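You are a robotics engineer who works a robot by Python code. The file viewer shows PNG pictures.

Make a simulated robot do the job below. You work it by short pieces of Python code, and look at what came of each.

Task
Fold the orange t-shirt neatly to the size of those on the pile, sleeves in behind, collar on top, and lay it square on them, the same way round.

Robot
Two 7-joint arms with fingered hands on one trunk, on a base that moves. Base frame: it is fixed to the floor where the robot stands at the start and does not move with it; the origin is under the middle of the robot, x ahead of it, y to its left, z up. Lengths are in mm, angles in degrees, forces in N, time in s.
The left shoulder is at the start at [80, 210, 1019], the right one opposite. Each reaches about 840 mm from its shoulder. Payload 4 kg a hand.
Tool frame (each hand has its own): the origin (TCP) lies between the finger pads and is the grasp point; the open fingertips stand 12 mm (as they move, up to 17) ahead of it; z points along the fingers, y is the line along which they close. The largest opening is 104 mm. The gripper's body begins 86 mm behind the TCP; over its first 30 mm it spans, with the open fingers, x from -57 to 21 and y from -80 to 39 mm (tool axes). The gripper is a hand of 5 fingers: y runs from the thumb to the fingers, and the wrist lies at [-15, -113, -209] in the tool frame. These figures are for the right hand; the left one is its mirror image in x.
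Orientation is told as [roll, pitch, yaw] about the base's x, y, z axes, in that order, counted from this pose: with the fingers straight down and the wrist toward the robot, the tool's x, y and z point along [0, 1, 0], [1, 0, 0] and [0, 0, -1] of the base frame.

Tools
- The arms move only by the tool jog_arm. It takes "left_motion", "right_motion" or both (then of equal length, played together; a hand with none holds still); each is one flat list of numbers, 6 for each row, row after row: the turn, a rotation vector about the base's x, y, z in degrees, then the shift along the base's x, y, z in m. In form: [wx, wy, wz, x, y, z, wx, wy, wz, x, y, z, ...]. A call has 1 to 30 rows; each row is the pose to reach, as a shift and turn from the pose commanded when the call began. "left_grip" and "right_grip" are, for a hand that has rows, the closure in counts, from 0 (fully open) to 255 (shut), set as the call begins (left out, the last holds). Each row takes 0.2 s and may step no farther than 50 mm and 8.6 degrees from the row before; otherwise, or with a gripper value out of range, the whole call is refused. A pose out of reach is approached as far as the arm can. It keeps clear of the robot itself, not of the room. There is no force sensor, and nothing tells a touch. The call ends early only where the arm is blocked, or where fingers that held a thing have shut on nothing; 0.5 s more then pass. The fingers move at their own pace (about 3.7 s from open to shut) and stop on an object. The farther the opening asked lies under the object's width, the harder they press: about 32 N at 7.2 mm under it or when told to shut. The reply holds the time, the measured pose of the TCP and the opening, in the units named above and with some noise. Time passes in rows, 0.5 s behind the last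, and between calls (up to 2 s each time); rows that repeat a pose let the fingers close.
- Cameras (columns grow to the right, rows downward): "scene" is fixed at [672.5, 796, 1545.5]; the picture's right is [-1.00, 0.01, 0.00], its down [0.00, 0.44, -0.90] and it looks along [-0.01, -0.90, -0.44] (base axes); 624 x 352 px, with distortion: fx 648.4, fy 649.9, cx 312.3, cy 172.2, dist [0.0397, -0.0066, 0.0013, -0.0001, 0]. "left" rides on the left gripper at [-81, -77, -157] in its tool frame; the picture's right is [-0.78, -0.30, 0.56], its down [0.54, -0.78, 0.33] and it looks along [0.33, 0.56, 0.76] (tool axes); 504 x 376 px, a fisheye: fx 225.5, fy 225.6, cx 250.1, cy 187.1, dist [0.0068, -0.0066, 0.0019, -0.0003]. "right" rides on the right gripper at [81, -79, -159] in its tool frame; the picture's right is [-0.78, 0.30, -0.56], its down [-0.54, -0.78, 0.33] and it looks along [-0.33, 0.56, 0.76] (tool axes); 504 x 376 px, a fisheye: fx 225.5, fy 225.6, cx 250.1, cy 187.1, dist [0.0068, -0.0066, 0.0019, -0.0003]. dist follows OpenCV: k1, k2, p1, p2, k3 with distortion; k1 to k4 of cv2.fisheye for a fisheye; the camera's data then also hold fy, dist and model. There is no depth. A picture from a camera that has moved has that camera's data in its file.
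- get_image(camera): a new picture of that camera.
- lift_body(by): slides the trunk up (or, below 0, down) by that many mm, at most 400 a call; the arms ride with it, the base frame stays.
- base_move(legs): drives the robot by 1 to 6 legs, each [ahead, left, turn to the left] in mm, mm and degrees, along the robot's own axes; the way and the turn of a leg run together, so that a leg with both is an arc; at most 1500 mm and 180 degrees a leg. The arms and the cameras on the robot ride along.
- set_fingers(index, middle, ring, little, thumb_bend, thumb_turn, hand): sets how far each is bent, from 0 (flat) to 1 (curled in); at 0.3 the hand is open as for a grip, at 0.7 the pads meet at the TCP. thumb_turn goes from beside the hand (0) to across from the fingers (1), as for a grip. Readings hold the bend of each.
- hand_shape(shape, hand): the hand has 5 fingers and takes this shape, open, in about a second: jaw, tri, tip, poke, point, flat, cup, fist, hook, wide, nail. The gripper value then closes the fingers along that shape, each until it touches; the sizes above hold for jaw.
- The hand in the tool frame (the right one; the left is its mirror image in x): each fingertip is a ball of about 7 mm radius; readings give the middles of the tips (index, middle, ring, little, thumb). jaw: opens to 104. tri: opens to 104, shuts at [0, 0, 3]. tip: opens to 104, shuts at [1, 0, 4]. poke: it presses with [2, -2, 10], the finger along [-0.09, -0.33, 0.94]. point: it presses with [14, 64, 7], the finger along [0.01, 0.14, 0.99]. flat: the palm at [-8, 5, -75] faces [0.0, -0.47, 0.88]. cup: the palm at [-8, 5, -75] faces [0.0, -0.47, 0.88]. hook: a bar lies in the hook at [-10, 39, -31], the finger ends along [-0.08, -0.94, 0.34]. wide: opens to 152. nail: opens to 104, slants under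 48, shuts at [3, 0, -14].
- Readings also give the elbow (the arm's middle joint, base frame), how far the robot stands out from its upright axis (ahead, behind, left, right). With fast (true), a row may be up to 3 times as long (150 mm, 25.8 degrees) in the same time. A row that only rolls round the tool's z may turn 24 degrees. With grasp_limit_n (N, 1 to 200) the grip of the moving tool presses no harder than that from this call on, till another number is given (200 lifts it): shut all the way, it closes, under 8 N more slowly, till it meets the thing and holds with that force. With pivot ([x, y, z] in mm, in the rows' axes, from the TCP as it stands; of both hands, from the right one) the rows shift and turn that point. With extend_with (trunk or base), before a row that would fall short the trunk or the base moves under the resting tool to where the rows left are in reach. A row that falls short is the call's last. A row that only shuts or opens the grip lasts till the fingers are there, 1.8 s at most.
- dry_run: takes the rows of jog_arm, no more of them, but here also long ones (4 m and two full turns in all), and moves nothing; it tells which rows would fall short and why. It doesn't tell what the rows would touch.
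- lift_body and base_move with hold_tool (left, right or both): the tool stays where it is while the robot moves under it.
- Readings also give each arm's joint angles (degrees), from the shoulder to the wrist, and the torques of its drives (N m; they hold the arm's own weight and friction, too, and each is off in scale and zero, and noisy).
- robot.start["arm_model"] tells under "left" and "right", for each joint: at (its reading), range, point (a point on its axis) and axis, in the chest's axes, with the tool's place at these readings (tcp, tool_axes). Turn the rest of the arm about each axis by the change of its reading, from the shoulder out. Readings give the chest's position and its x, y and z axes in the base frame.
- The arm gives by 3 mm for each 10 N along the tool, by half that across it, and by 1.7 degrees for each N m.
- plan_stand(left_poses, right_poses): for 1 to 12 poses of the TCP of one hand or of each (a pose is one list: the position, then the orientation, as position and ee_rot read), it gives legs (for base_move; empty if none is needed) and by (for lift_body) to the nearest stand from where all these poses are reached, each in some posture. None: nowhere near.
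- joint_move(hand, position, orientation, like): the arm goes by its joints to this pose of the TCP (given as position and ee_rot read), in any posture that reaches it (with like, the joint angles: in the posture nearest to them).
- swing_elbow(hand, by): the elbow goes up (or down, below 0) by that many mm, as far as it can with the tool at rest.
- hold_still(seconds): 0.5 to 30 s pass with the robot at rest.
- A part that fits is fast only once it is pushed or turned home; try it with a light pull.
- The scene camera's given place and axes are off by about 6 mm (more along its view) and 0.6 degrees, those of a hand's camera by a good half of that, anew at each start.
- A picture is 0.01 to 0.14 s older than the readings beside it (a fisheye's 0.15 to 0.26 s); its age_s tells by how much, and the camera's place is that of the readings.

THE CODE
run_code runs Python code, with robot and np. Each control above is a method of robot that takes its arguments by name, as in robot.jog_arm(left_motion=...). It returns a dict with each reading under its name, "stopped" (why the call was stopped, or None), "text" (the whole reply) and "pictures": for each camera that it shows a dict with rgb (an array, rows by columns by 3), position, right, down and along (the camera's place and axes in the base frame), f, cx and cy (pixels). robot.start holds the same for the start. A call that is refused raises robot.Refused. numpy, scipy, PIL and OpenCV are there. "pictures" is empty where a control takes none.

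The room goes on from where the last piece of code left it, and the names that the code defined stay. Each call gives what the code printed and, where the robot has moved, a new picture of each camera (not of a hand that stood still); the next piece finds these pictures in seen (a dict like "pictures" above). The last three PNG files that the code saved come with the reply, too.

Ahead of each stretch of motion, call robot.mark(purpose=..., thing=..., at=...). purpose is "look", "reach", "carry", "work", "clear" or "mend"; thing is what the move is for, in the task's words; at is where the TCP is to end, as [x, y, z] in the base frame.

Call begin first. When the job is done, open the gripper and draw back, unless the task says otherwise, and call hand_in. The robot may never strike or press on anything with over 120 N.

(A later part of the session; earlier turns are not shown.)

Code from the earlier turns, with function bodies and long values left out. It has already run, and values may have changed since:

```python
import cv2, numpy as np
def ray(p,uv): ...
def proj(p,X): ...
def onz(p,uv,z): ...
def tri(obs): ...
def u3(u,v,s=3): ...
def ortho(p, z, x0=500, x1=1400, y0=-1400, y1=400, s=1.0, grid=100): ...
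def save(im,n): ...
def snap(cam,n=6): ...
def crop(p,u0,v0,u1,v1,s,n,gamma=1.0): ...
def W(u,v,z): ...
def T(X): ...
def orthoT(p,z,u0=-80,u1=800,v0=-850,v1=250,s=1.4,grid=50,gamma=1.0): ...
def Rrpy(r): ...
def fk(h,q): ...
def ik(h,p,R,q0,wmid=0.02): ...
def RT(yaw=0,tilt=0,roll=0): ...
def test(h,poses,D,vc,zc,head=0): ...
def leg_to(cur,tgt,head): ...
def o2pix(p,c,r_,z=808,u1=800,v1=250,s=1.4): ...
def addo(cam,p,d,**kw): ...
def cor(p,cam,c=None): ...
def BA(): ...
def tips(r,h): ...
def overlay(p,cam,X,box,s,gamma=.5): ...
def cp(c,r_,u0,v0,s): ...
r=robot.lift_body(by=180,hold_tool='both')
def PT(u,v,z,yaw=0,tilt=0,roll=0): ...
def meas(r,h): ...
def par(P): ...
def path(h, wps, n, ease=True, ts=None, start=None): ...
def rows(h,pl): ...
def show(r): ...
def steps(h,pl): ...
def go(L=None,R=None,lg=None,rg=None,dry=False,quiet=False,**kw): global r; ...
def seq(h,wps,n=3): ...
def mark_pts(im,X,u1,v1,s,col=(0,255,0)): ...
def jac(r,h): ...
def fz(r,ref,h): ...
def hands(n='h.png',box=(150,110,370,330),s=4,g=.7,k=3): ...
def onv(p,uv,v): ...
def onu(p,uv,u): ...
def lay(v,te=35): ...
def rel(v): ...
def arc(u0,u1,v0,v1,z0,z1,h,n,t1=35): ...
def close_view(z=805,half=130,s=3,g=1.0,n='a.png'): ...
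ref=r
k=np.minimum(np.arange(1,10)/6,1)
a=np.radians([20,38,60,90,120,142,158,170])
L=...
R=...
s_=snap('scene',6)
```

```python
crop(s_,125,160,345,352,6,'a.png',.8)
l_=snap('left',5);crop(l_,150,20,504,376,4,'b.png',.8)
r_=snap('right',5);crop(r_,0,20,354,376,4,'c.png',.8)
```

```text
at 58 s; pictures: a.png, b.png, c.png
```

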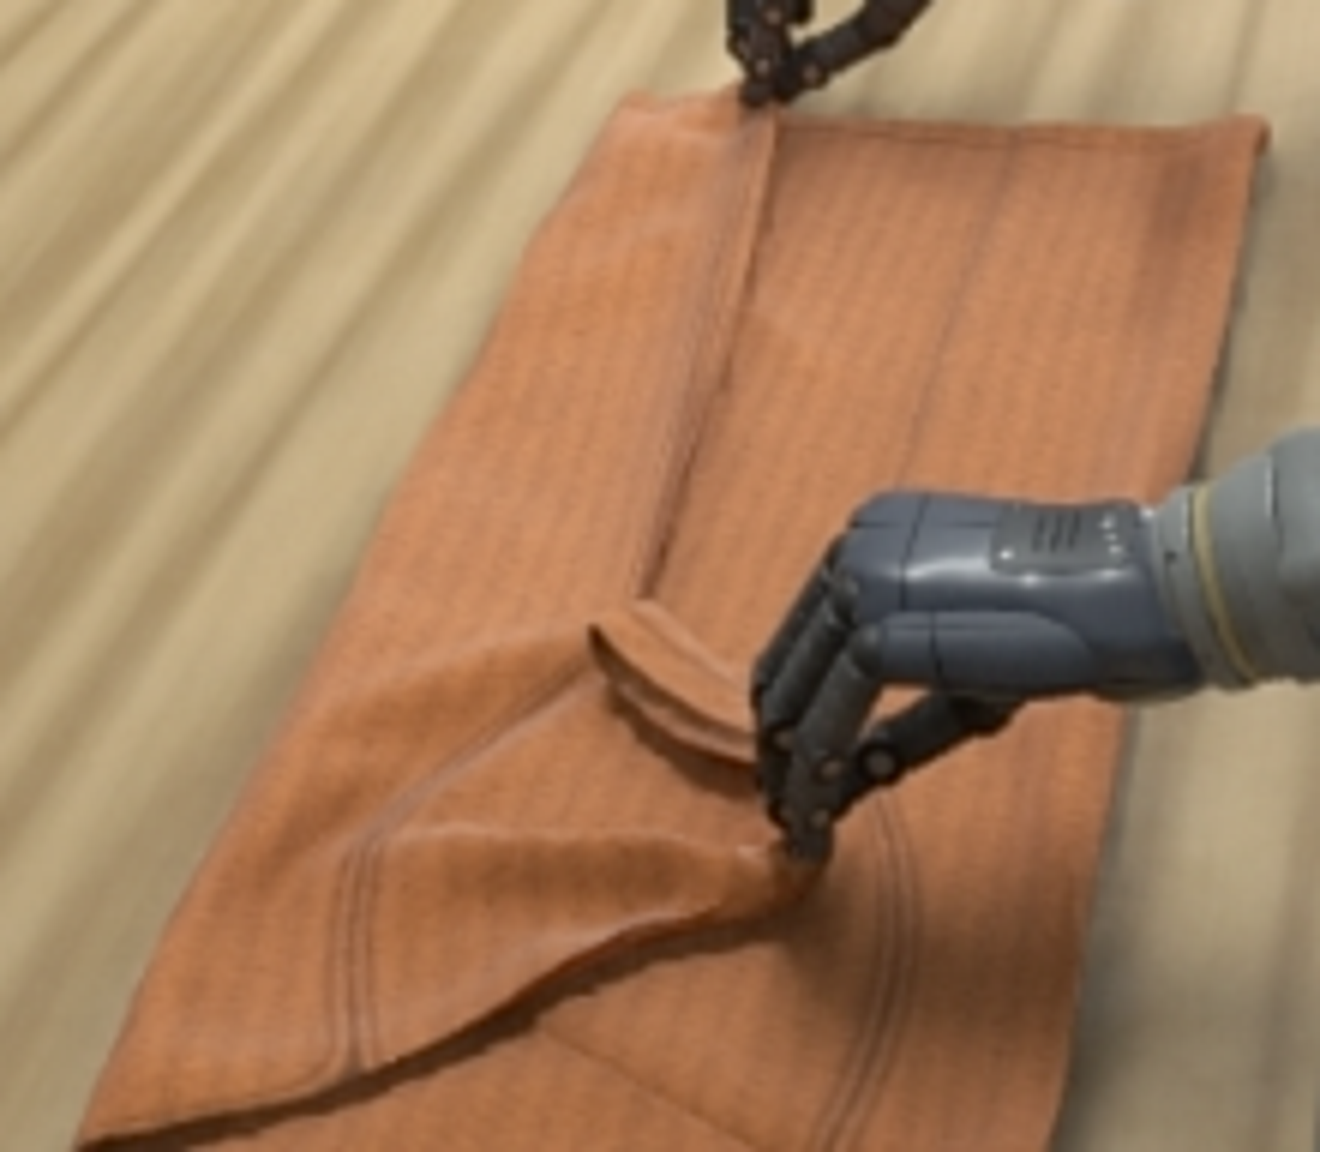

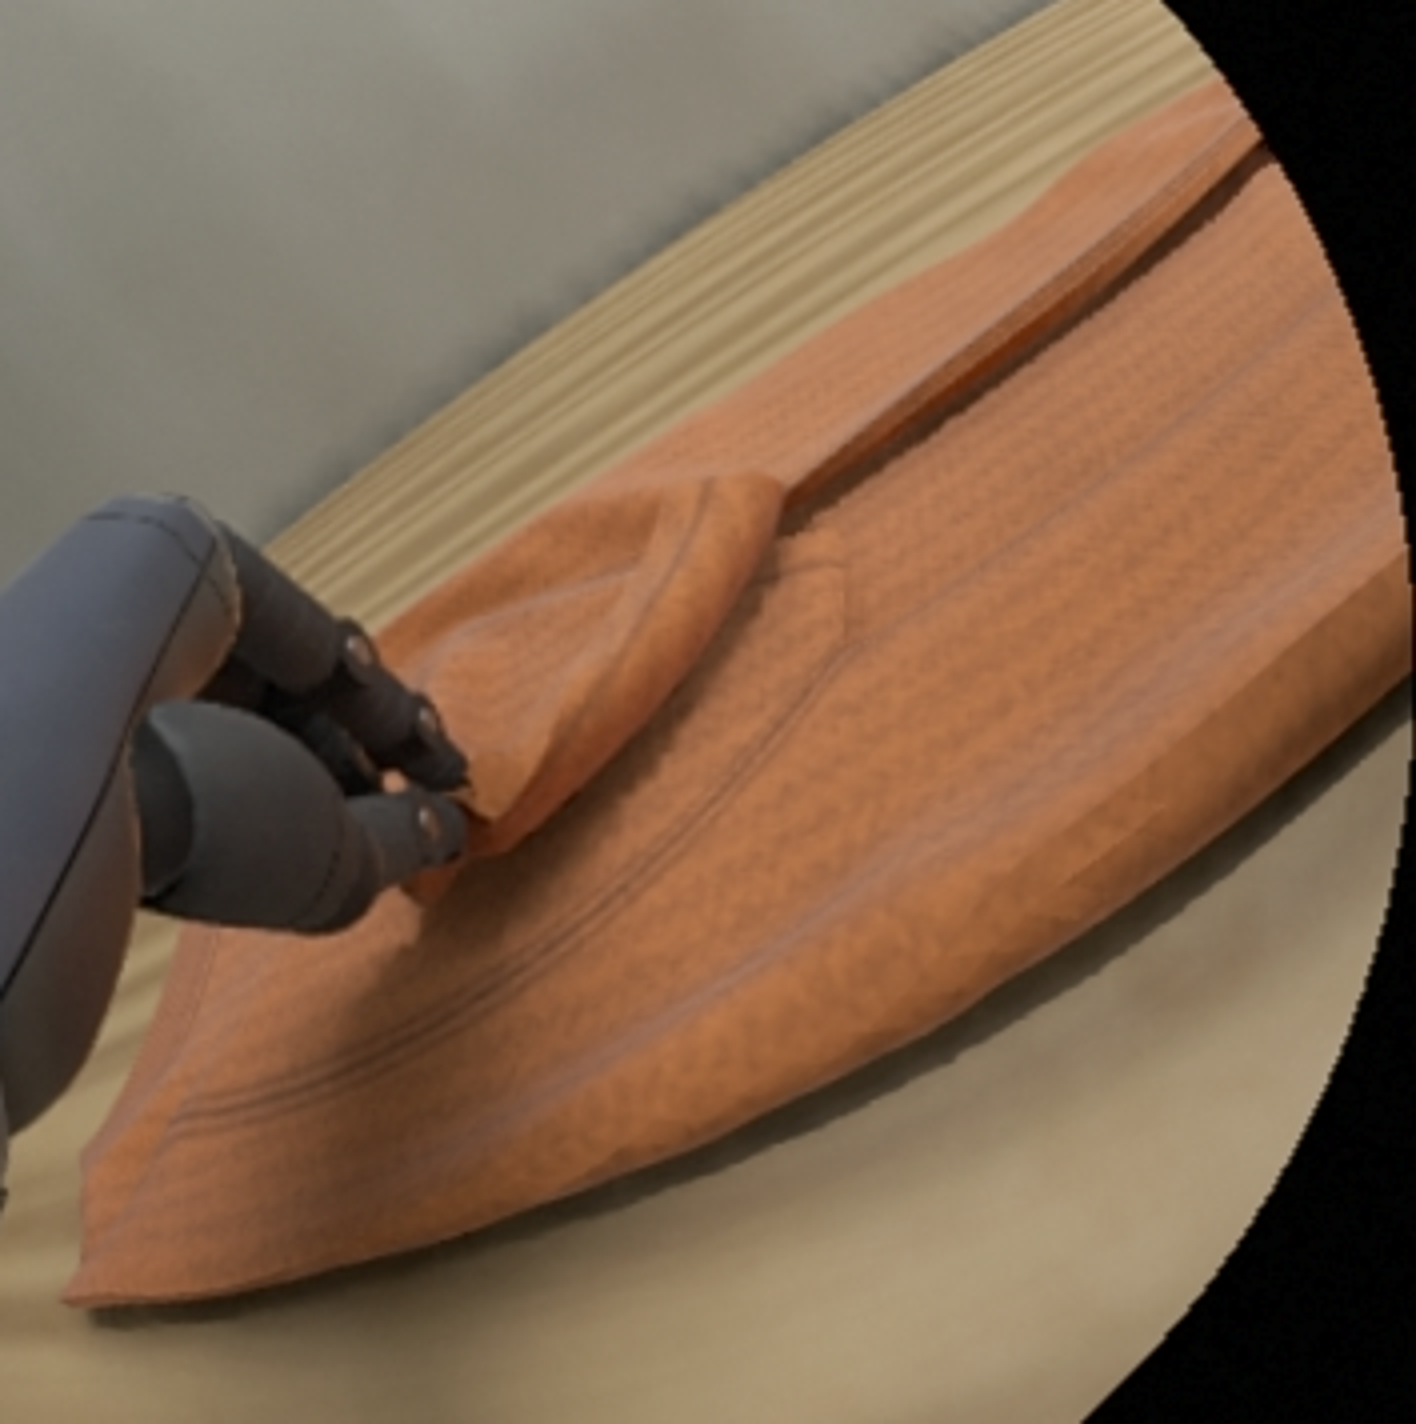

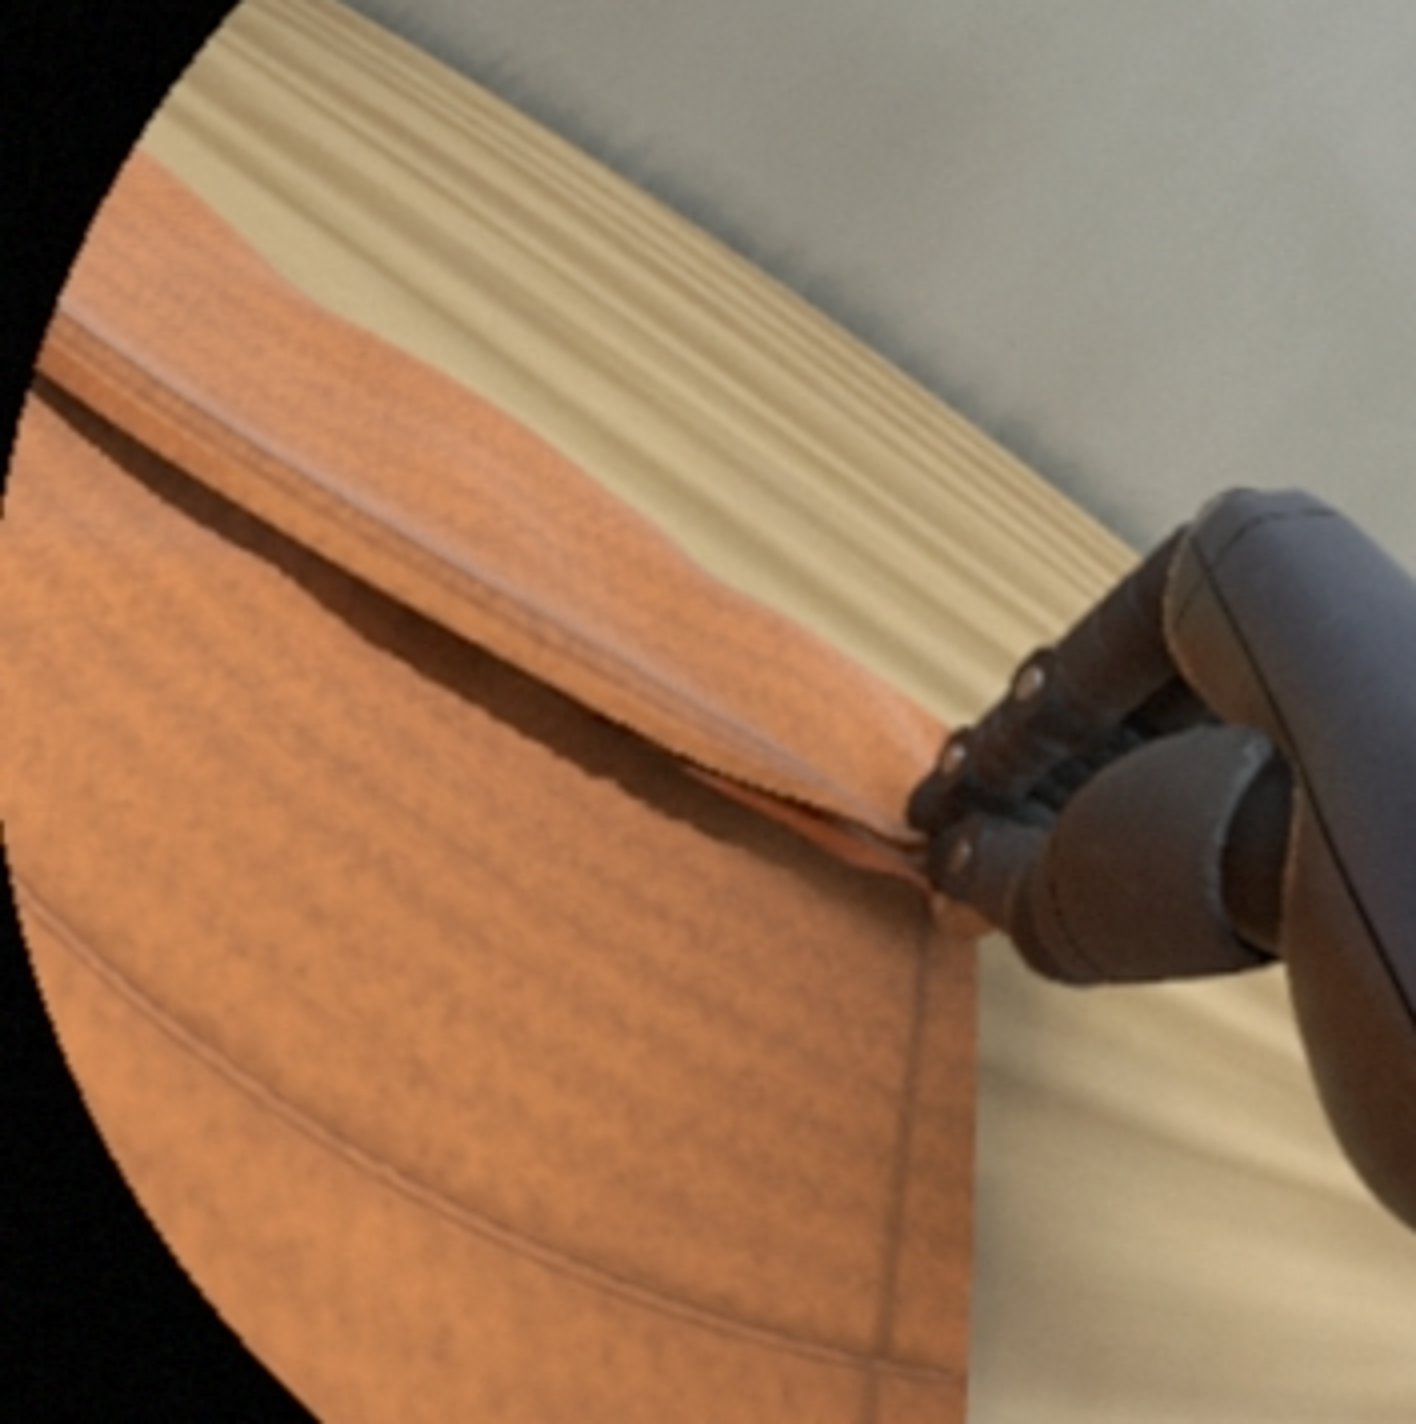

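```python
L1=path('left',[(148,-153,834,0,46)],5);R1=path('right',[(265,-650,825,0,42)],5)
L2=[(148,-153,834,0,46),(145,-153,835,0,46),(139,-153,836,0,46),(130,-153,839,0,45),(120,-153,846,0,42),(113,-153,862,0,36),(113,-155,888,0,29),(122,-165,915,0,22)]
R2=[(265,-650,825,0,42),(262,-650,826,0,42),(256,-650,828,0,42),(247,-650,831,0,41),(237,-650,838,0,38),(230,-650,853,0,33),(230,-650,878,0,26),(238,-655,905,0,19)]
go(L1+L2,R1+R2,dry=True)
```

```text
[(np.float64(30.166206257996713), np.float64(7.0000000000000036)), (np.float64(28.600699292150164), np.float64(7.000000000000001))]
left hand would fall short: row 13 (row 13: the arm would meet the robot's body; short by 5.0 mm and 1.0 degrees; the last pose is in reach with the trunk moved by 50.0 mm; with extend_with the robot looks for a place from which the rows are in reach)
left fingertips at the last pose, as now bent (base frame): [[731.0, -185.0, 914.0], [729.0, -165.0, 912.0], [727.0, -149.0, 916.0], [725.0, -134.0, 928.0], [721.0, -177.0, 912.0]]
right fingertips at the last pose, as now bent (base frame): [[787.0, -670.0, 903.0], [786.0, -688.0, 903.0], [780.0, -703.0, 907.0], [776.0, -719.0, 919.0], [780.0, -678.0, 903.0]]
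at 58 s; pictures: scene
```

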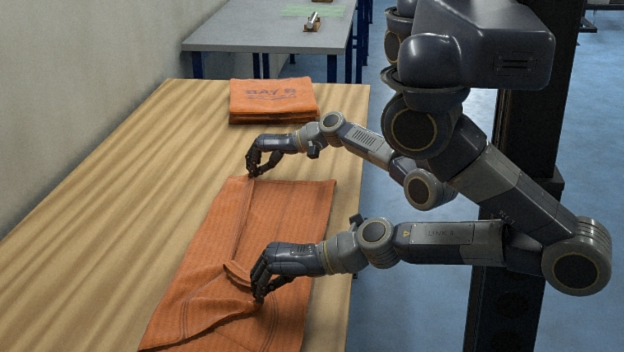

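```python
go(L1,R1)
s_=snap('scene',4);crop(s_,125,160,345,352,5,'a.png',.8)
```

```text
t 59.8 stopped None
left at [ 147.2 -151.4  835.5    0.1   45.9   -0.3] cmd [ 148. -153.  834.    0.   46.   -0.] gap 0.0 elbow [-304.   25. 1025.]
   q [-34.5, -50.8, -1.5, 112.3, -116.4, -40.2, 126.8] tq [1.0, -4.26, 0.46, 7.7, -0.63, -0.56, -0.14]
   tips [[-6.8, 7.8, 4.9], [11.7, 2.1, 4.9], [27.3, 0.1, 0.3], [42.2, 1.1, -11.8], [-1.1, -2.7, 3.3]] bend [0.67, 0.71, 0.72, 0.72, 0.7, 1.0]
right at [ 263.2 -648.5  826.4    0.    41.9   -0.1] cmd [ 265. -650.  825.   -0.   42.    0.] gap 0.0 elbow [-163. -441.  920.]
   q [59.2, -18.1, -11.8, 101.3, 77.2, -47.2, -88.6] tq [-0.31, 2.34, -0.54, 5.56, 1.3, 0.02, 0.06]
   tips [[7.2, 2.4, 4.4], [-10.5, 2.8, 4.6], [-26.9, -0.6, -0.2], [-43.5, 2.2, -13.0], [-2.9, -4.3, 2.1]] bend [0.7, 0.7, 0.72, 0.72, 0.7, 1.0]
chest [-181.5 -324.3 1199.2]
at 60 s; pictures: scene, right, left, a.png
```

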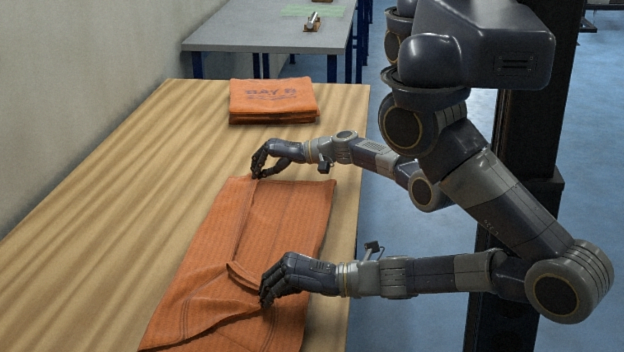

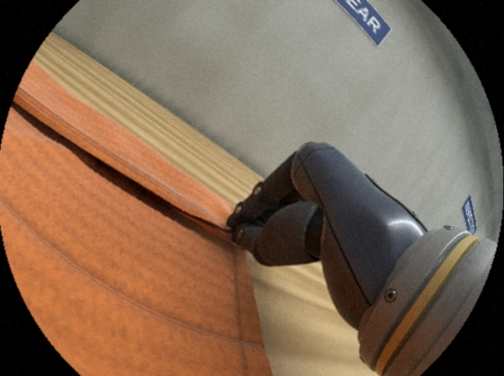

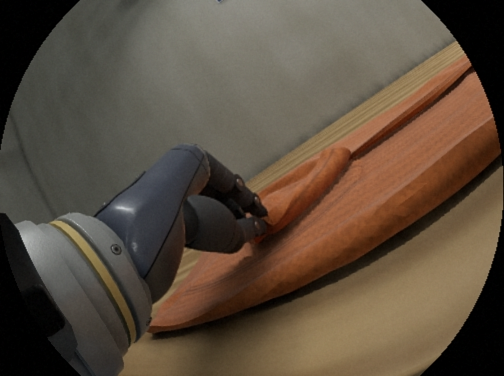

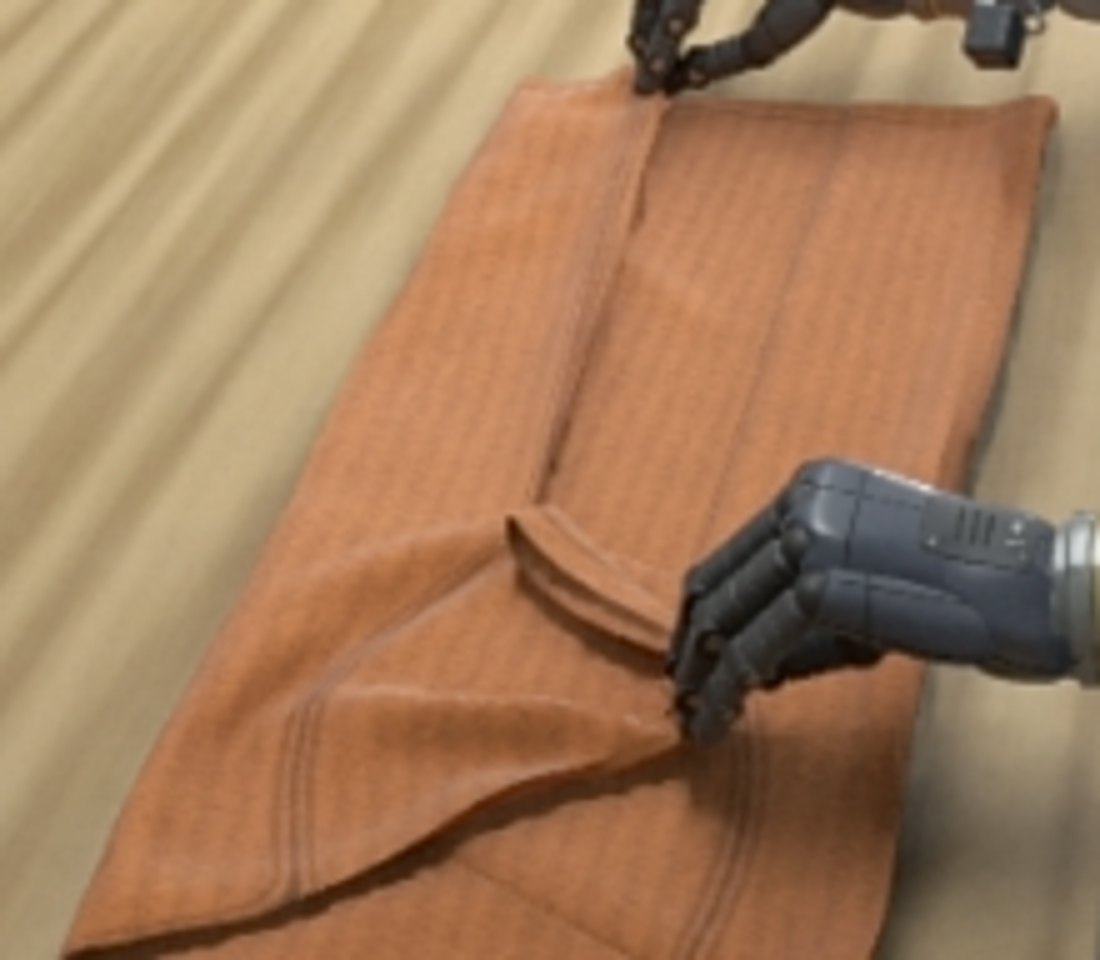

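```python
robot.mark(purpose='clear',thing='orange t-shirt',at=W(150,-170,910).tolist())
L2=[(148,-153,836,0,45),(146,-153,839,0,44),(141,-153,842,0,43),(133,-153,845,0,41),(125,-153,851,0,39),(120,-153,866,0,34),(128,-157,888,0,28),(150,-170,910,0,21)]
R2=[(265,-650,826,0,42),(262,-650,828,0,42),(256,-650,830,0,41),(247,-650,833,0,40),(237,-650,839,0,37),(230,-650,854,0,32),(232,-650,880,0,25),(240,-655,910,0,18)]
go(L2,R2,lg=200,rg=200)
s_=snap('scene',4);crop(s_,125,160,345,352,5,'a.png',.8)
```

```text
t 62.9 stopped None
left at [ 149.4 -169.1  911.5   -0.2   20.9    0.2] cmd [ 150. -170.  910.    0.   21.    0.] gap 24.4 elbow [-278.   -2.  983.]
   q [-33.0, -40.1, 2.0, 142.5, -32.2, -53.8, 39.3] tq [0.04, -2.48, 0.69, 7.31, -0.68, 0.72, -0.04]
   tips [[-6.1, 17.4, 4.8], [11.2, 17.7, 4.4], [26.9, 17.6, 0.8], [43.0, 21.7, -12.2], [-0.2, -20.3, 2.9]] bend [0.62, 0.62, 0.61, 0.61, 0.6, 1.0]
right at [ 239.  -653.3  911.2   -0.3   18.     0.2] cmd [ 240. -655.  910.   -0.   18.    0.] gap 23.2 elbow [-124. -514.  900.]
   q [54.6, -1.9, -16.0, 123.7, 31.4, -76.2, -33.2] tq [-0.06, 4.05, 0.48, 4.47, 1.08, 0.71, -0.06]
   tips [[6.0, 17.6, 3.8], [-11.5, 17.6, 3.5], [-27.3, 19.3, 0.3], [-42.6, 20.6, -12.6], [0.6, -19.3, 3.4]] bend [0.61, 0.61, 0.62, 0.61, 0.61, 1.0]
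chest [-181.3 -324.7 1199.4]
at 63 s; pictures: scene, right, left, a.png
```

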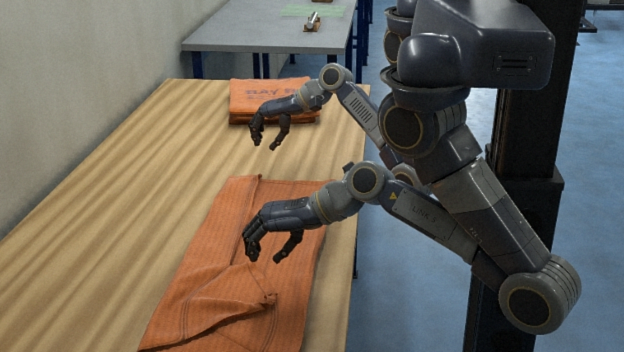

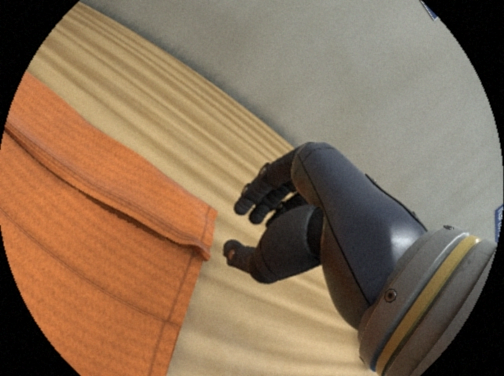

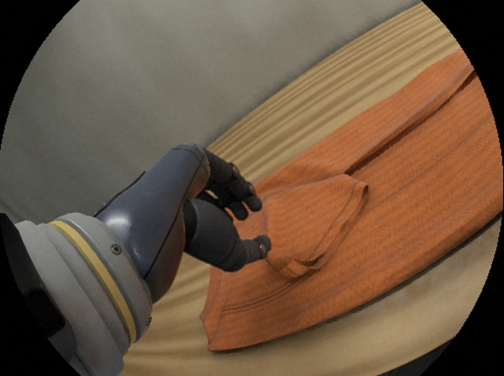

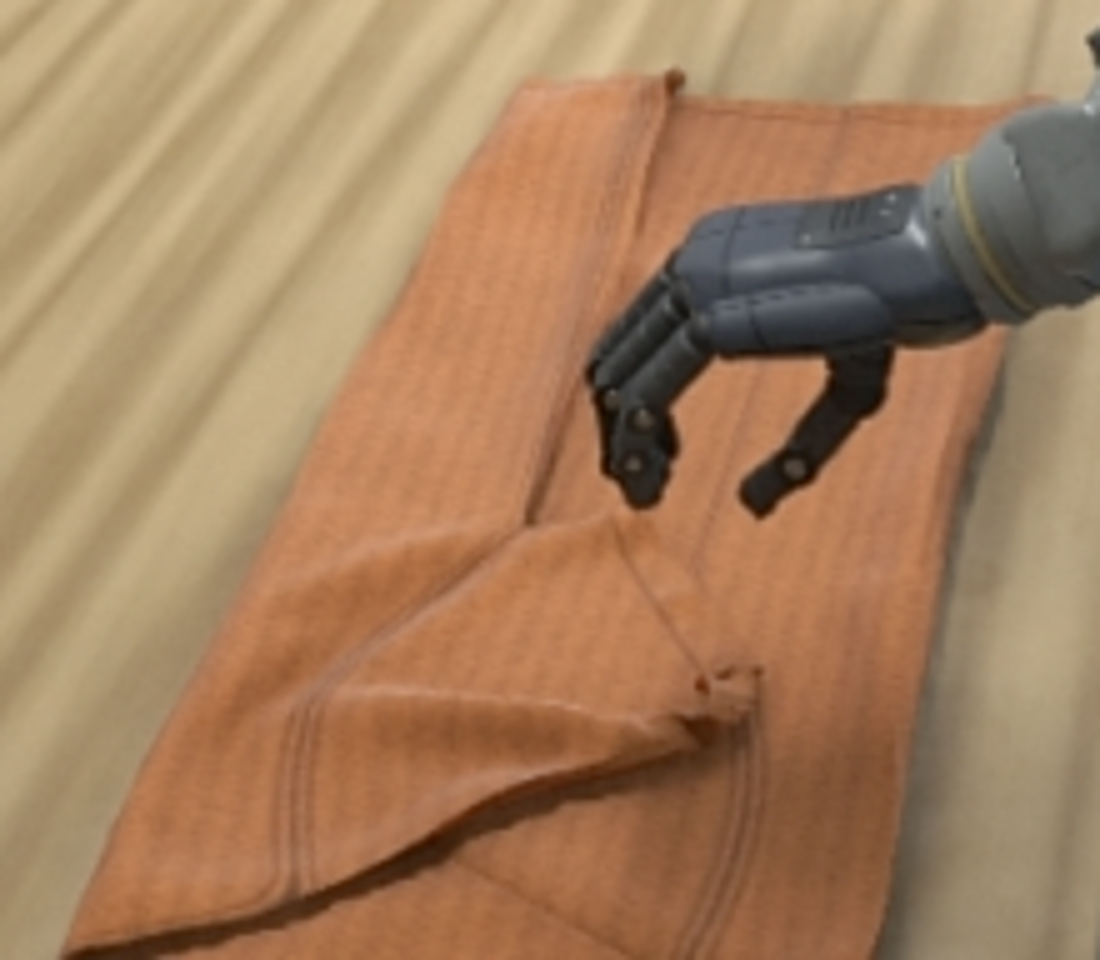

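```python
sc5=snap('scene',6);le5=snap('left',6);ri5=snap('right',6)
kw=dict(u0=20,u1=400,v0=-730,v1=70,s=2)
save(np.vstack([orthoT(cor(p,c),810,**kw) for p,c in ((sc5,'scene'),(le5,'left'))]),'a.png');save(orthoT(cor(ri5,'right'),810,**kw),'b.png')
hands(box=(180,60,480,360),s=3,g=.9)
```

```text
at 63 s; pictures: a.png, b.png, h.png
```

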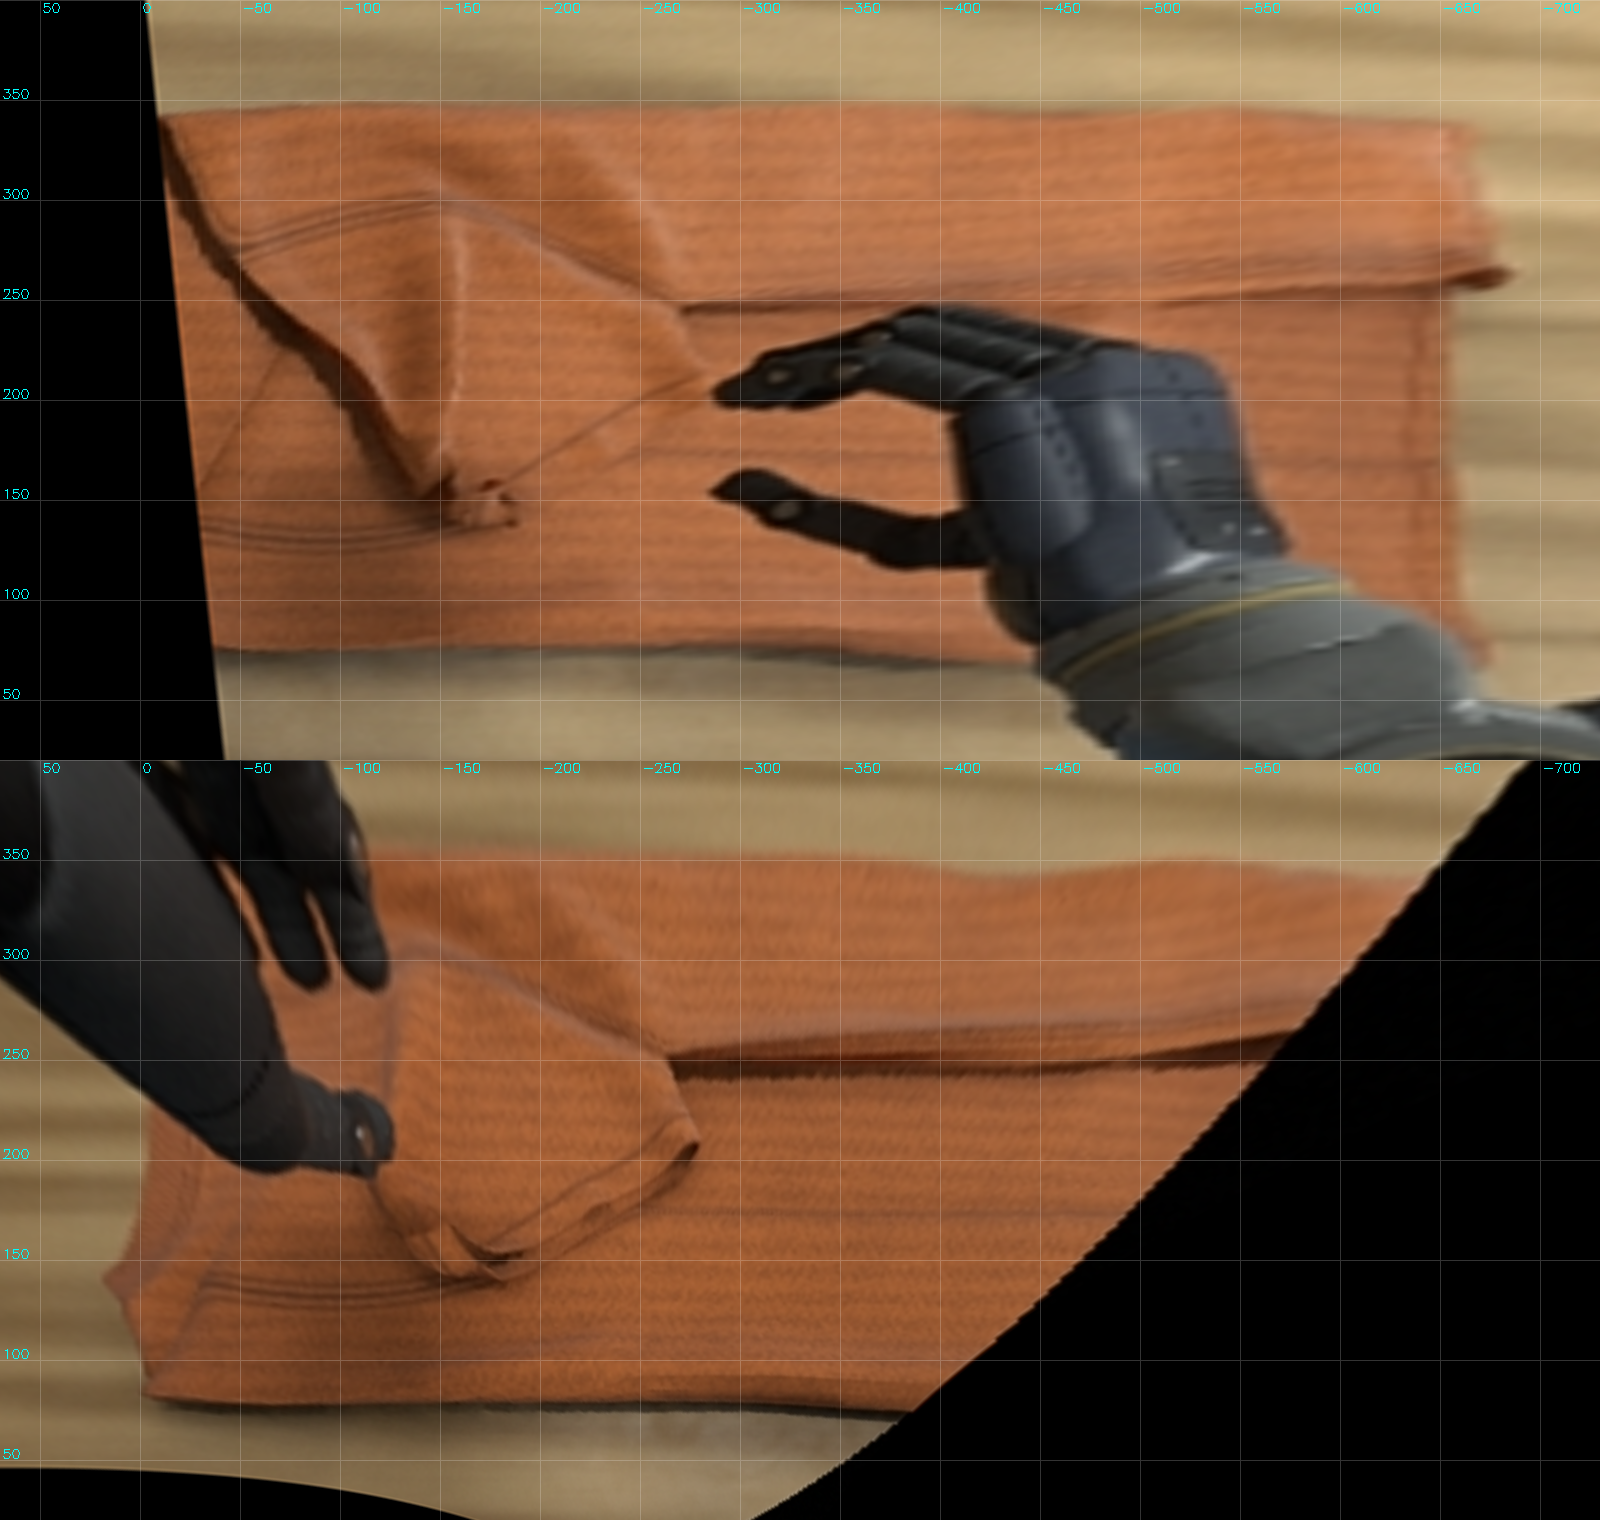

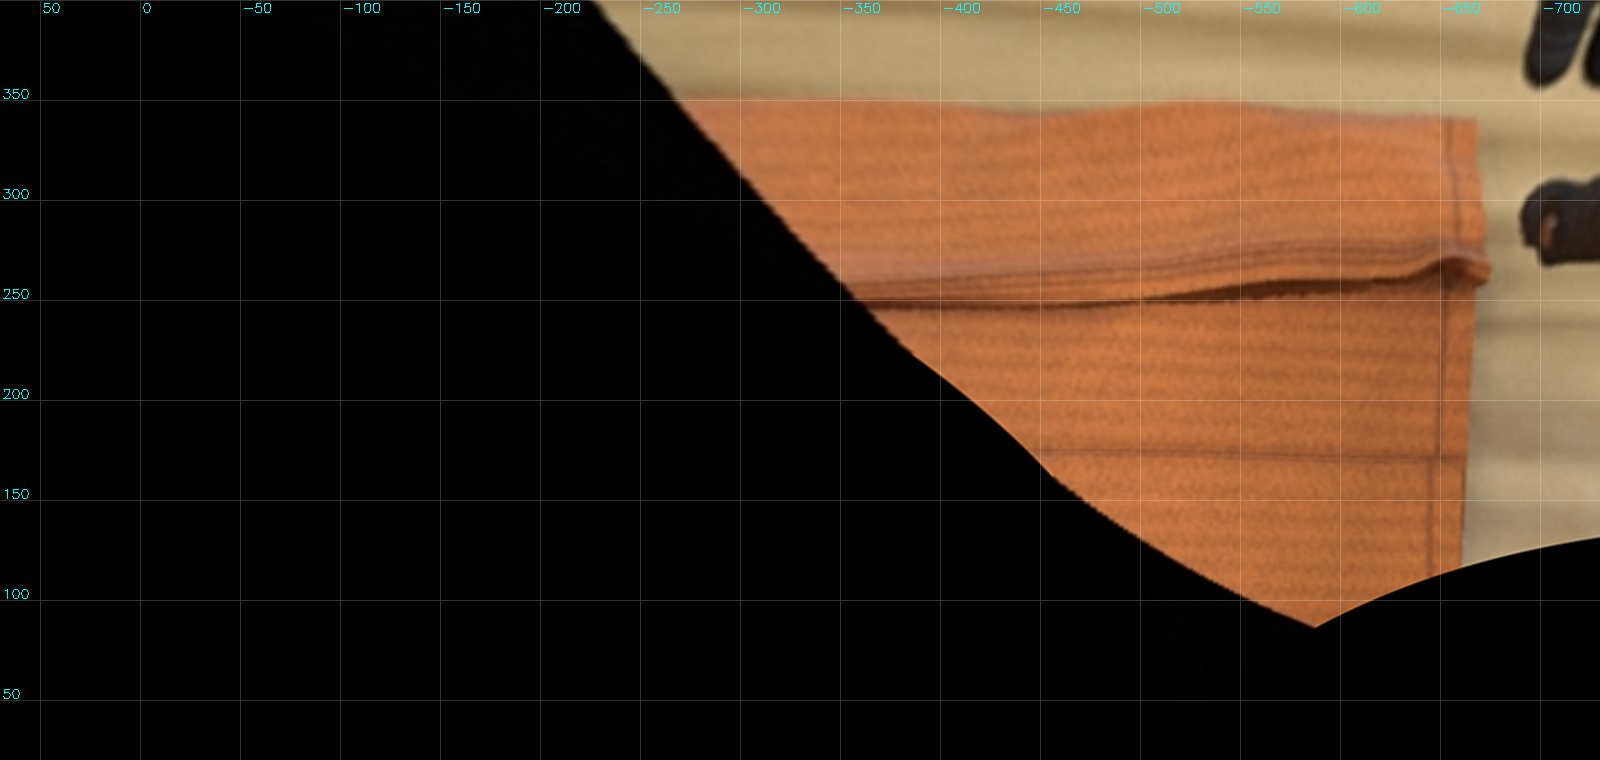

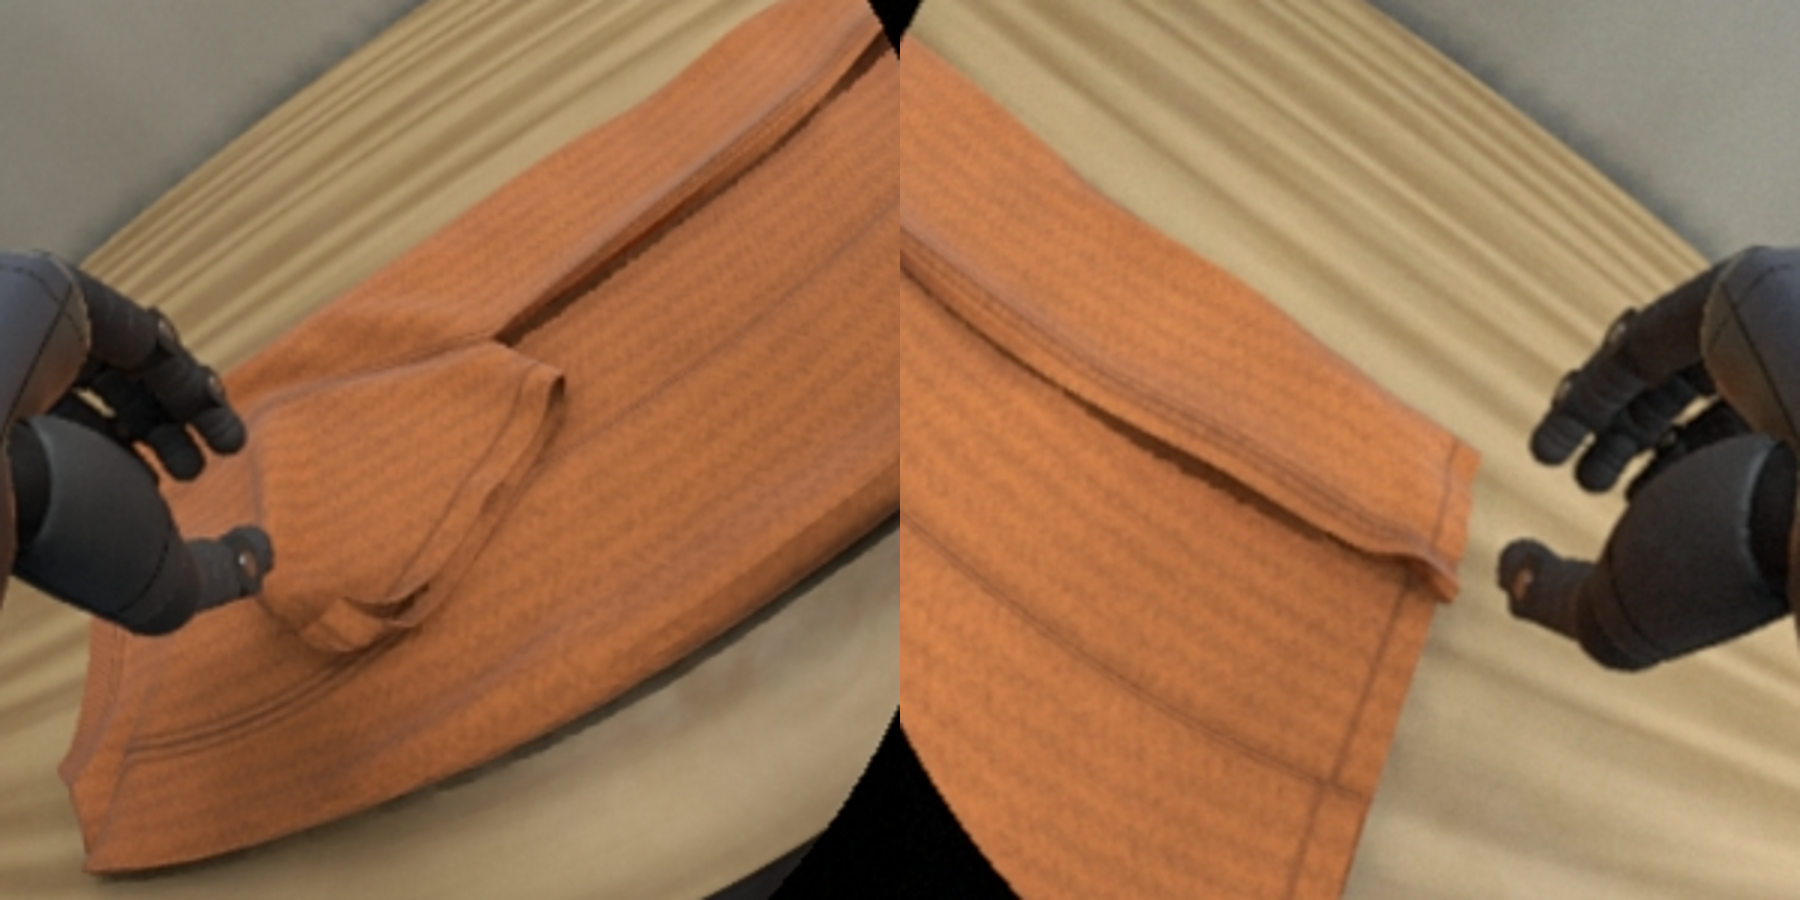

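```python
def dr(Lw,Rw):
    a={}
    if Lw: a['left_motion']=rows('left',[list(w)+[0]*(6-len(w)) for w in Lw])
    if Rw: a['right_motion']=rows('right',[list(w)+[0]*(6-len(w)) for w in Rw])
    t=robot.dry_run(**a)['text'];print('\n'.join(l for l in t.split('\n') if 'fingertips' not in l))
def foldw(u,yaw,te,pre,yaw2=None):
    y2=yaw if yaw2 is None else yaw2
    return pre+[(u,-645,850,yaw,0),(u,-645,812,yaw,0),(u,-600,950,yaw,te*.1),(u,-480,1040,yaw,te*.3),(u,-330,1070,(yaw+y2)/2,te*.5),(u,-180,1020,y2,te*.7),(u,-60,920,y2,te*.9),(u,-20,840,y2,te),(u,30,900,y2,te*.7),(u,-340,900,yaw,0),(u,-340,812,yaw,0)]
print('X left near, right far')
for yl,yr,yr2 in [(-90,90,90),(-75,75,60)]:
    dr(foldw(95,yl,25,[(150,-300,930,yl*.4,10),(110,-550,900,yl*.9,0)]),foldw(318,yr,-10,[(280,-670,920,yr*.4,8),(310,-660,890,yr*.9,0)],yr2))
print('Y left far, right near')
for yl,yr in [(-90,90),(-70,70)]:
    dr(foldw(318,yl,25,[(250,-300,930,yl*.4,10),(310,-550,900,yl*.9,0)]),foldw(95,yr,-10,[(180,-690,920,yr*.4,8),(110,-670,890,yr*.9,0)]))
print('Z both to the right')
for yl,yr in [(-75,-60)]:
    dr(foldw(318,yl,25,[(250,-300,930,yl*.4,10),(310,-550,900,yl*.9,0)]),foldw(95,yr,10,[(180,-690,920,yr*.4,8),(110,-670,890,yr*.9,0)]))
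```

```text
X left near, right far
right hand would fall short: row 10, 11, 12 (row 10: joint 4 at its end (1 is at the shoulder); short by 65.0 mm and 1.0 degrees; another posture of the arm reaches the last pose; with extend_with the robot looks for a place from which the rows are in reach)
left hand would fall short: row 3, 5, 12 (row 3: the arm would meet the other arm; short by 24.0 mm and 2.0 degrees; another posture of the arm reaches the last pose; with extend_with the robot looks for a place from which the rows are in reach)
right hand would fall short: row 10, 11 (row 10: joint 4 at its end (1 is at the shoulder); short by 12.0 mm and 0.0 degrees; another posture of the arm reaches the last pose; with extend_with the robot looks for a place from which the rows are in reach)
Y left far, right near
left hand would fall short: row 3, 4, 5 (row 3: joint 4 at its end (1 is at the shoulder); short by 19.0 mm and 2.0 degrees; another posture of the arm reaches the last pose; with extend_with the robot looks for a place from which the rows are in reach)
right hand would fall short: row 6, 7, 8, 9, 10, 11, 12, 13 (row 6: joint 1, 2 at its end (1 is at the shoulder); short by 9.0 mm and 0.0 degrees; another posture of the arm reaches the last pose; with extend_with the robot looks for a place from which the rows are in reach)
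Z both to the right
left hand would fall short: row 4 (row 4: joint 4 at its end (1 is at the shoulder); short by 18.0 mm and 0.0 degrees; another posture of the arm reaches the last pose; with extend_with the robot looks for a place from which the rows are in reach)
right hand would fall short: row 5, 6, 7, 8, 9, 10, 11, 12, 13 (row 5: the arm would meet the robot's body; short by 33.0 mm and 0.0 degrees; another posture of the arm reaches the last pose; with extend_with the robot looks for a place from which the rows are in reach)
at 63 s; pictures: scene
```

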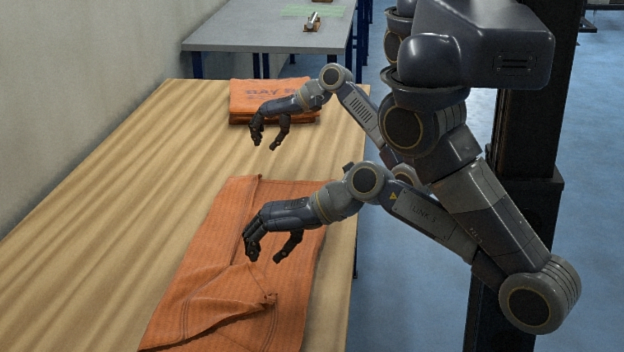

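```python
def sh(Ws,dv=0,dz=0,du=0): return [(w[0]-du,w[1]-dv,w[2]-dz)+tuple(w[3:]) for w in Ws]
for dv,dz in [(70,0),(100,0),(100,-50),(130,-50)]:
    print(dv,dz)
    dr(sh(foldw(92,-90,25,[(150,-300,930,-36,10),(105,-550,900,-81,0)]),dv,dz),sh(foldw(320,90,-10,[(290,-670,920,45,8),(318,-660,890,85,0)]),dv,dz))
```

```text
70 0
left hand would fall short: row 3, 5 (row 3: the arm would meet the other arm; short by 54.0 mm and 5.0 degrees; another posture of the arm reaches the last pose; with extend_with the robot looks for a place from which the rows are in reach)
100 0
every row is in reach
100 -50
left hand would fall short: row 3, 4, 5 (row 3: the arm would meet the other arm; short by 47.0 mm and 4.0 degrees; another posture of the arm reaches the last pose; with extend_with the robot looks for a place from which the rows are in reach)
130 -50
left hand would fall short: row 3 (row 3: the arm would meet the other arm; short by 86.0 mm and 7.0 degrees; another posture of the arm reaches the last pose; with extend_with the robot looks for a place from which the rows are in reach)
at 63 s; pictures: scene
```

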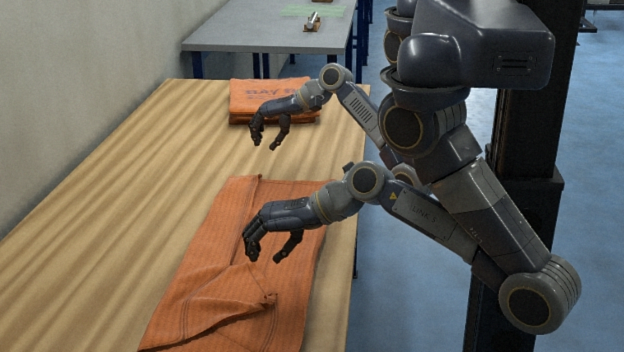

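```python
L=path('left',[(150,-330,950,-40,10),(105,-520,940,-82,0),(88,-632,858,-90,0)],22);R=path('right',[(290,-675,930,40,8),(312,-665,905,80,0),(312,-642,858,90,0)],22)
go(L+[(88,-636,812,-90,0),(88,-570,880,-90,0),(88,-400,1060,-90,5)],R+[(312,-642,812,90,0),(312,-576,880,90,0),(312,-406,1060,90,0)],dry=True)
print(steps('left',L),steps('right',R))
```

```text
[(np.float64(247.58836806279896), np.float64(7.563164388843722)), (np.float64(247.588368062799), np.float64(5.337724617299128))]
left hand would fall short: row 4, 5, 6 (row 4: the arm would meet the robot's body; short by 6.0 mm and 2.0 degrees; another posture of the arm reaches the last pose; with extend_with the robot looks for a place from which the rows are in reach)
left fingertips at the last pose, as now bent (base frame): [[655.0, -424.0, 1059.0], [672.0, -426.0, 1059.0], [688.0, -427.0, 1062.0], [704.0, -431.0, 1075.0], [665.0, -387.0, 1057.0]]
right fingertips at the last pose, as now bent (base frame): [[881.0, -419.0, 1058.0], [898.0, -421.0, 1058.0], [915.0, -422.0, 1062.0], [930.0, -422.0, 1074.0], [883.0, -456.0, 1059.0]]
(np.float64(32.12485856391617), np.float64(7.563164388843722)) (np.float64(17.82163406459494), np.float64(5.337724617299128))
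at 63 s; pictures: scene
```

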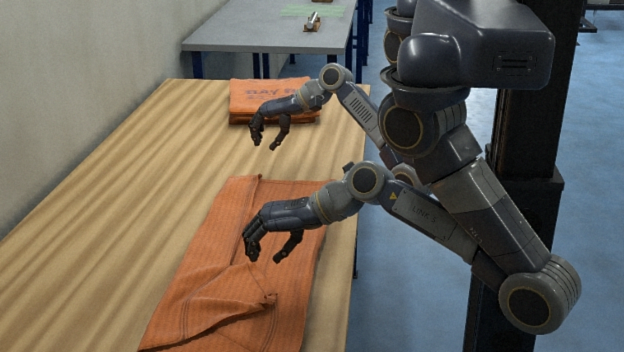

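```python
L=path('left',[(195,-250,925,-22,10),(180,-380,935,-58,3),(110,-540,930,-86,0),(88,-632,858,-90,0)],22);R=path('right',[(290,-675,930,40,8),(312,-665,905,80,0),(312,-642,858,90,0)],22)
go(L+[(88,-636,812,-90,0),(88,-570,880,-90,0),(88,-400,1060,-90,5)],R+[(312,-642,812,90,0),(312,-576,880,90,0),(312,-406,1060,90,0)],dry=True)
print(steps('left',L),steps('right',R));print(np.array(L))
```

```text
[(np.float64(247.58836806279896), np.float64(7.033998655717609)), (np.float64(247.588368062799), np.float64(5.337724617299128))]
every row is in reach
left fingertips at the last pose, as now bent (base frame): [[655.0, -424.0, 1059.0], [672.0, -426.0, 1059.0], [688.0, -427.0, 1062.0], [704.0, -431.0, 1075.0], [665.0, -387.0, 1057.0]]
right fingertips at the last pose, as now bent (base frame): [[881.0, -419.0, 1058.0], [898.0, -421.0, 1058.0], [915.0, -422.0, 1062.0], [930.0, -422.0, 1074.0], [883.0, -456.0, 1059.0]]
(np.float64(36.68212093800699), np.float64(7.033998655717609)) (np.float64(17.82163406459494), np.float64(5.337724617299128))
[[ 152.7 -173.2  910.7   -0.9   20.4    0. ]
 [ 159.1 -180.6  912.5   -2.9   19.2    0. ]
 [ 169.3 -193.   915.3   -6.3   17.1    0. ]
 [ 181.7 -210.6  918.9  -11.1   14.5    0. ]
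 [ 192.2 -232.6  922.7  -17.2   11.7    0. ]
 [ 195.  -255.4  925.6  -23.5    9.6    0. ]
 [ 194.  -278.3  928.3  -30.1    7.9    0. ]
 [ 191.9 -301.3  930.7  -37.     6.4    0. ]
 [ 188.9 -324.9  932.8  -43.9    5.1    0. ]
 [ 185.1 -349.5  934.3  -50.7    4.     0. ]
 [ 180.8 -375.6  935.   -57.     3.1    0. ]
 [ 173.3 -404.   934.9  -63.3    2.3    0. ]
 [ 159.6 -435.3  934.4  -69.9    1.5    0. ]
 [ 142.9 -467.9  933.5  -76.3    0.8    0. ]
 [ 126.2 -500.4  932.2  -81.7    0.3    0. ]
 [ 112.9 -531.1  930.6  -85.3    0.     0. ]
 [ 104.4 -559.3  924.9  -87.2    0.     0. ]
 [  97.3 -585.7  907.4  -88.7    0.     0. ]
 [  92.5 -606.1  887.5  -89.5    0.     0. ]
 [  89.8 -620.3  871.7  -89.9    0.     0. ]
 [  88.5 -628.5  862.1  -90.     0.     0. ]
 [  88.  -632.   858.   -90.     0.     0. ]]
at 63 s; pictures: scene
```

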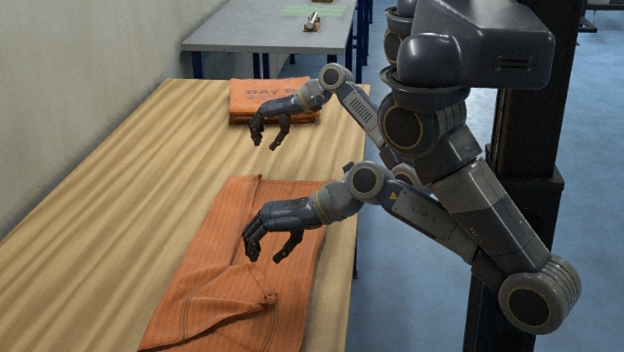

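```python
robot.mark(purpose='reach',thing='orange t-shirt hem',at=W(88,-636,812).tolist())
LA,RA=L,R
go(L[:17],R[:17],lg=153,rg=153)
le6=snap('left',8);ri6=snap('right',4);crop(le6,150,0,504,300,4,'a.png',.8)
```

```text
t 67.4 stopped None
left at [ 103.6 -558.1  926.5  -87.3   -0.     0. ] cmd [ 104.4 -559.3  924.9  -87.2   -0.     0. ] gap 42.3 elbow [ -17. -249.  945.]
   q [-57.4, 35.8, 0.6, 90.1, 17.4, -92.7, -24.5] tq [0.22, 11.4, 0.57, 6.09, 0.48, 0.61, -0.07]
   tips [[-6.0, 28.4, 4.1], [11.2, 27.6, 3.8], [26.4, 27.9, 1.1], [43.3, 29.8, -11.6], [0.1, -28.8, 2.6]] bend [0.54, 0.54, 0.54, 0.54, 0.53, 1.0]
right at [ 309.7 -665.5  911.    75.8    0.4    0. ] cmd [ 311.6 -667.1  910.1   75.9    0.2    0. ] gap 41.8 elbow [  29. -712.  996.]
   q [50.6, 50.5, -34.5, 68.9, 67.6, -107.8, -78.2] tq [0.15, 13.75, 3.31, 3.92, 1.2, 0.08, 0.04]
   tips [[5.8, 27.7, 3.6], [-10.7, 28.3, 4.1], [-27.3, 28.7, -0.3], [-43.1, 29.7, -12.1], [-0.2, -28.8, 3.8]] bend [0.54, 0.54, 0.54, 0.54, 0.53, 1.0]
chest [-179.7 -326.5 1199.5]
at 67 s; pictures: scene, right, left, a.png
```

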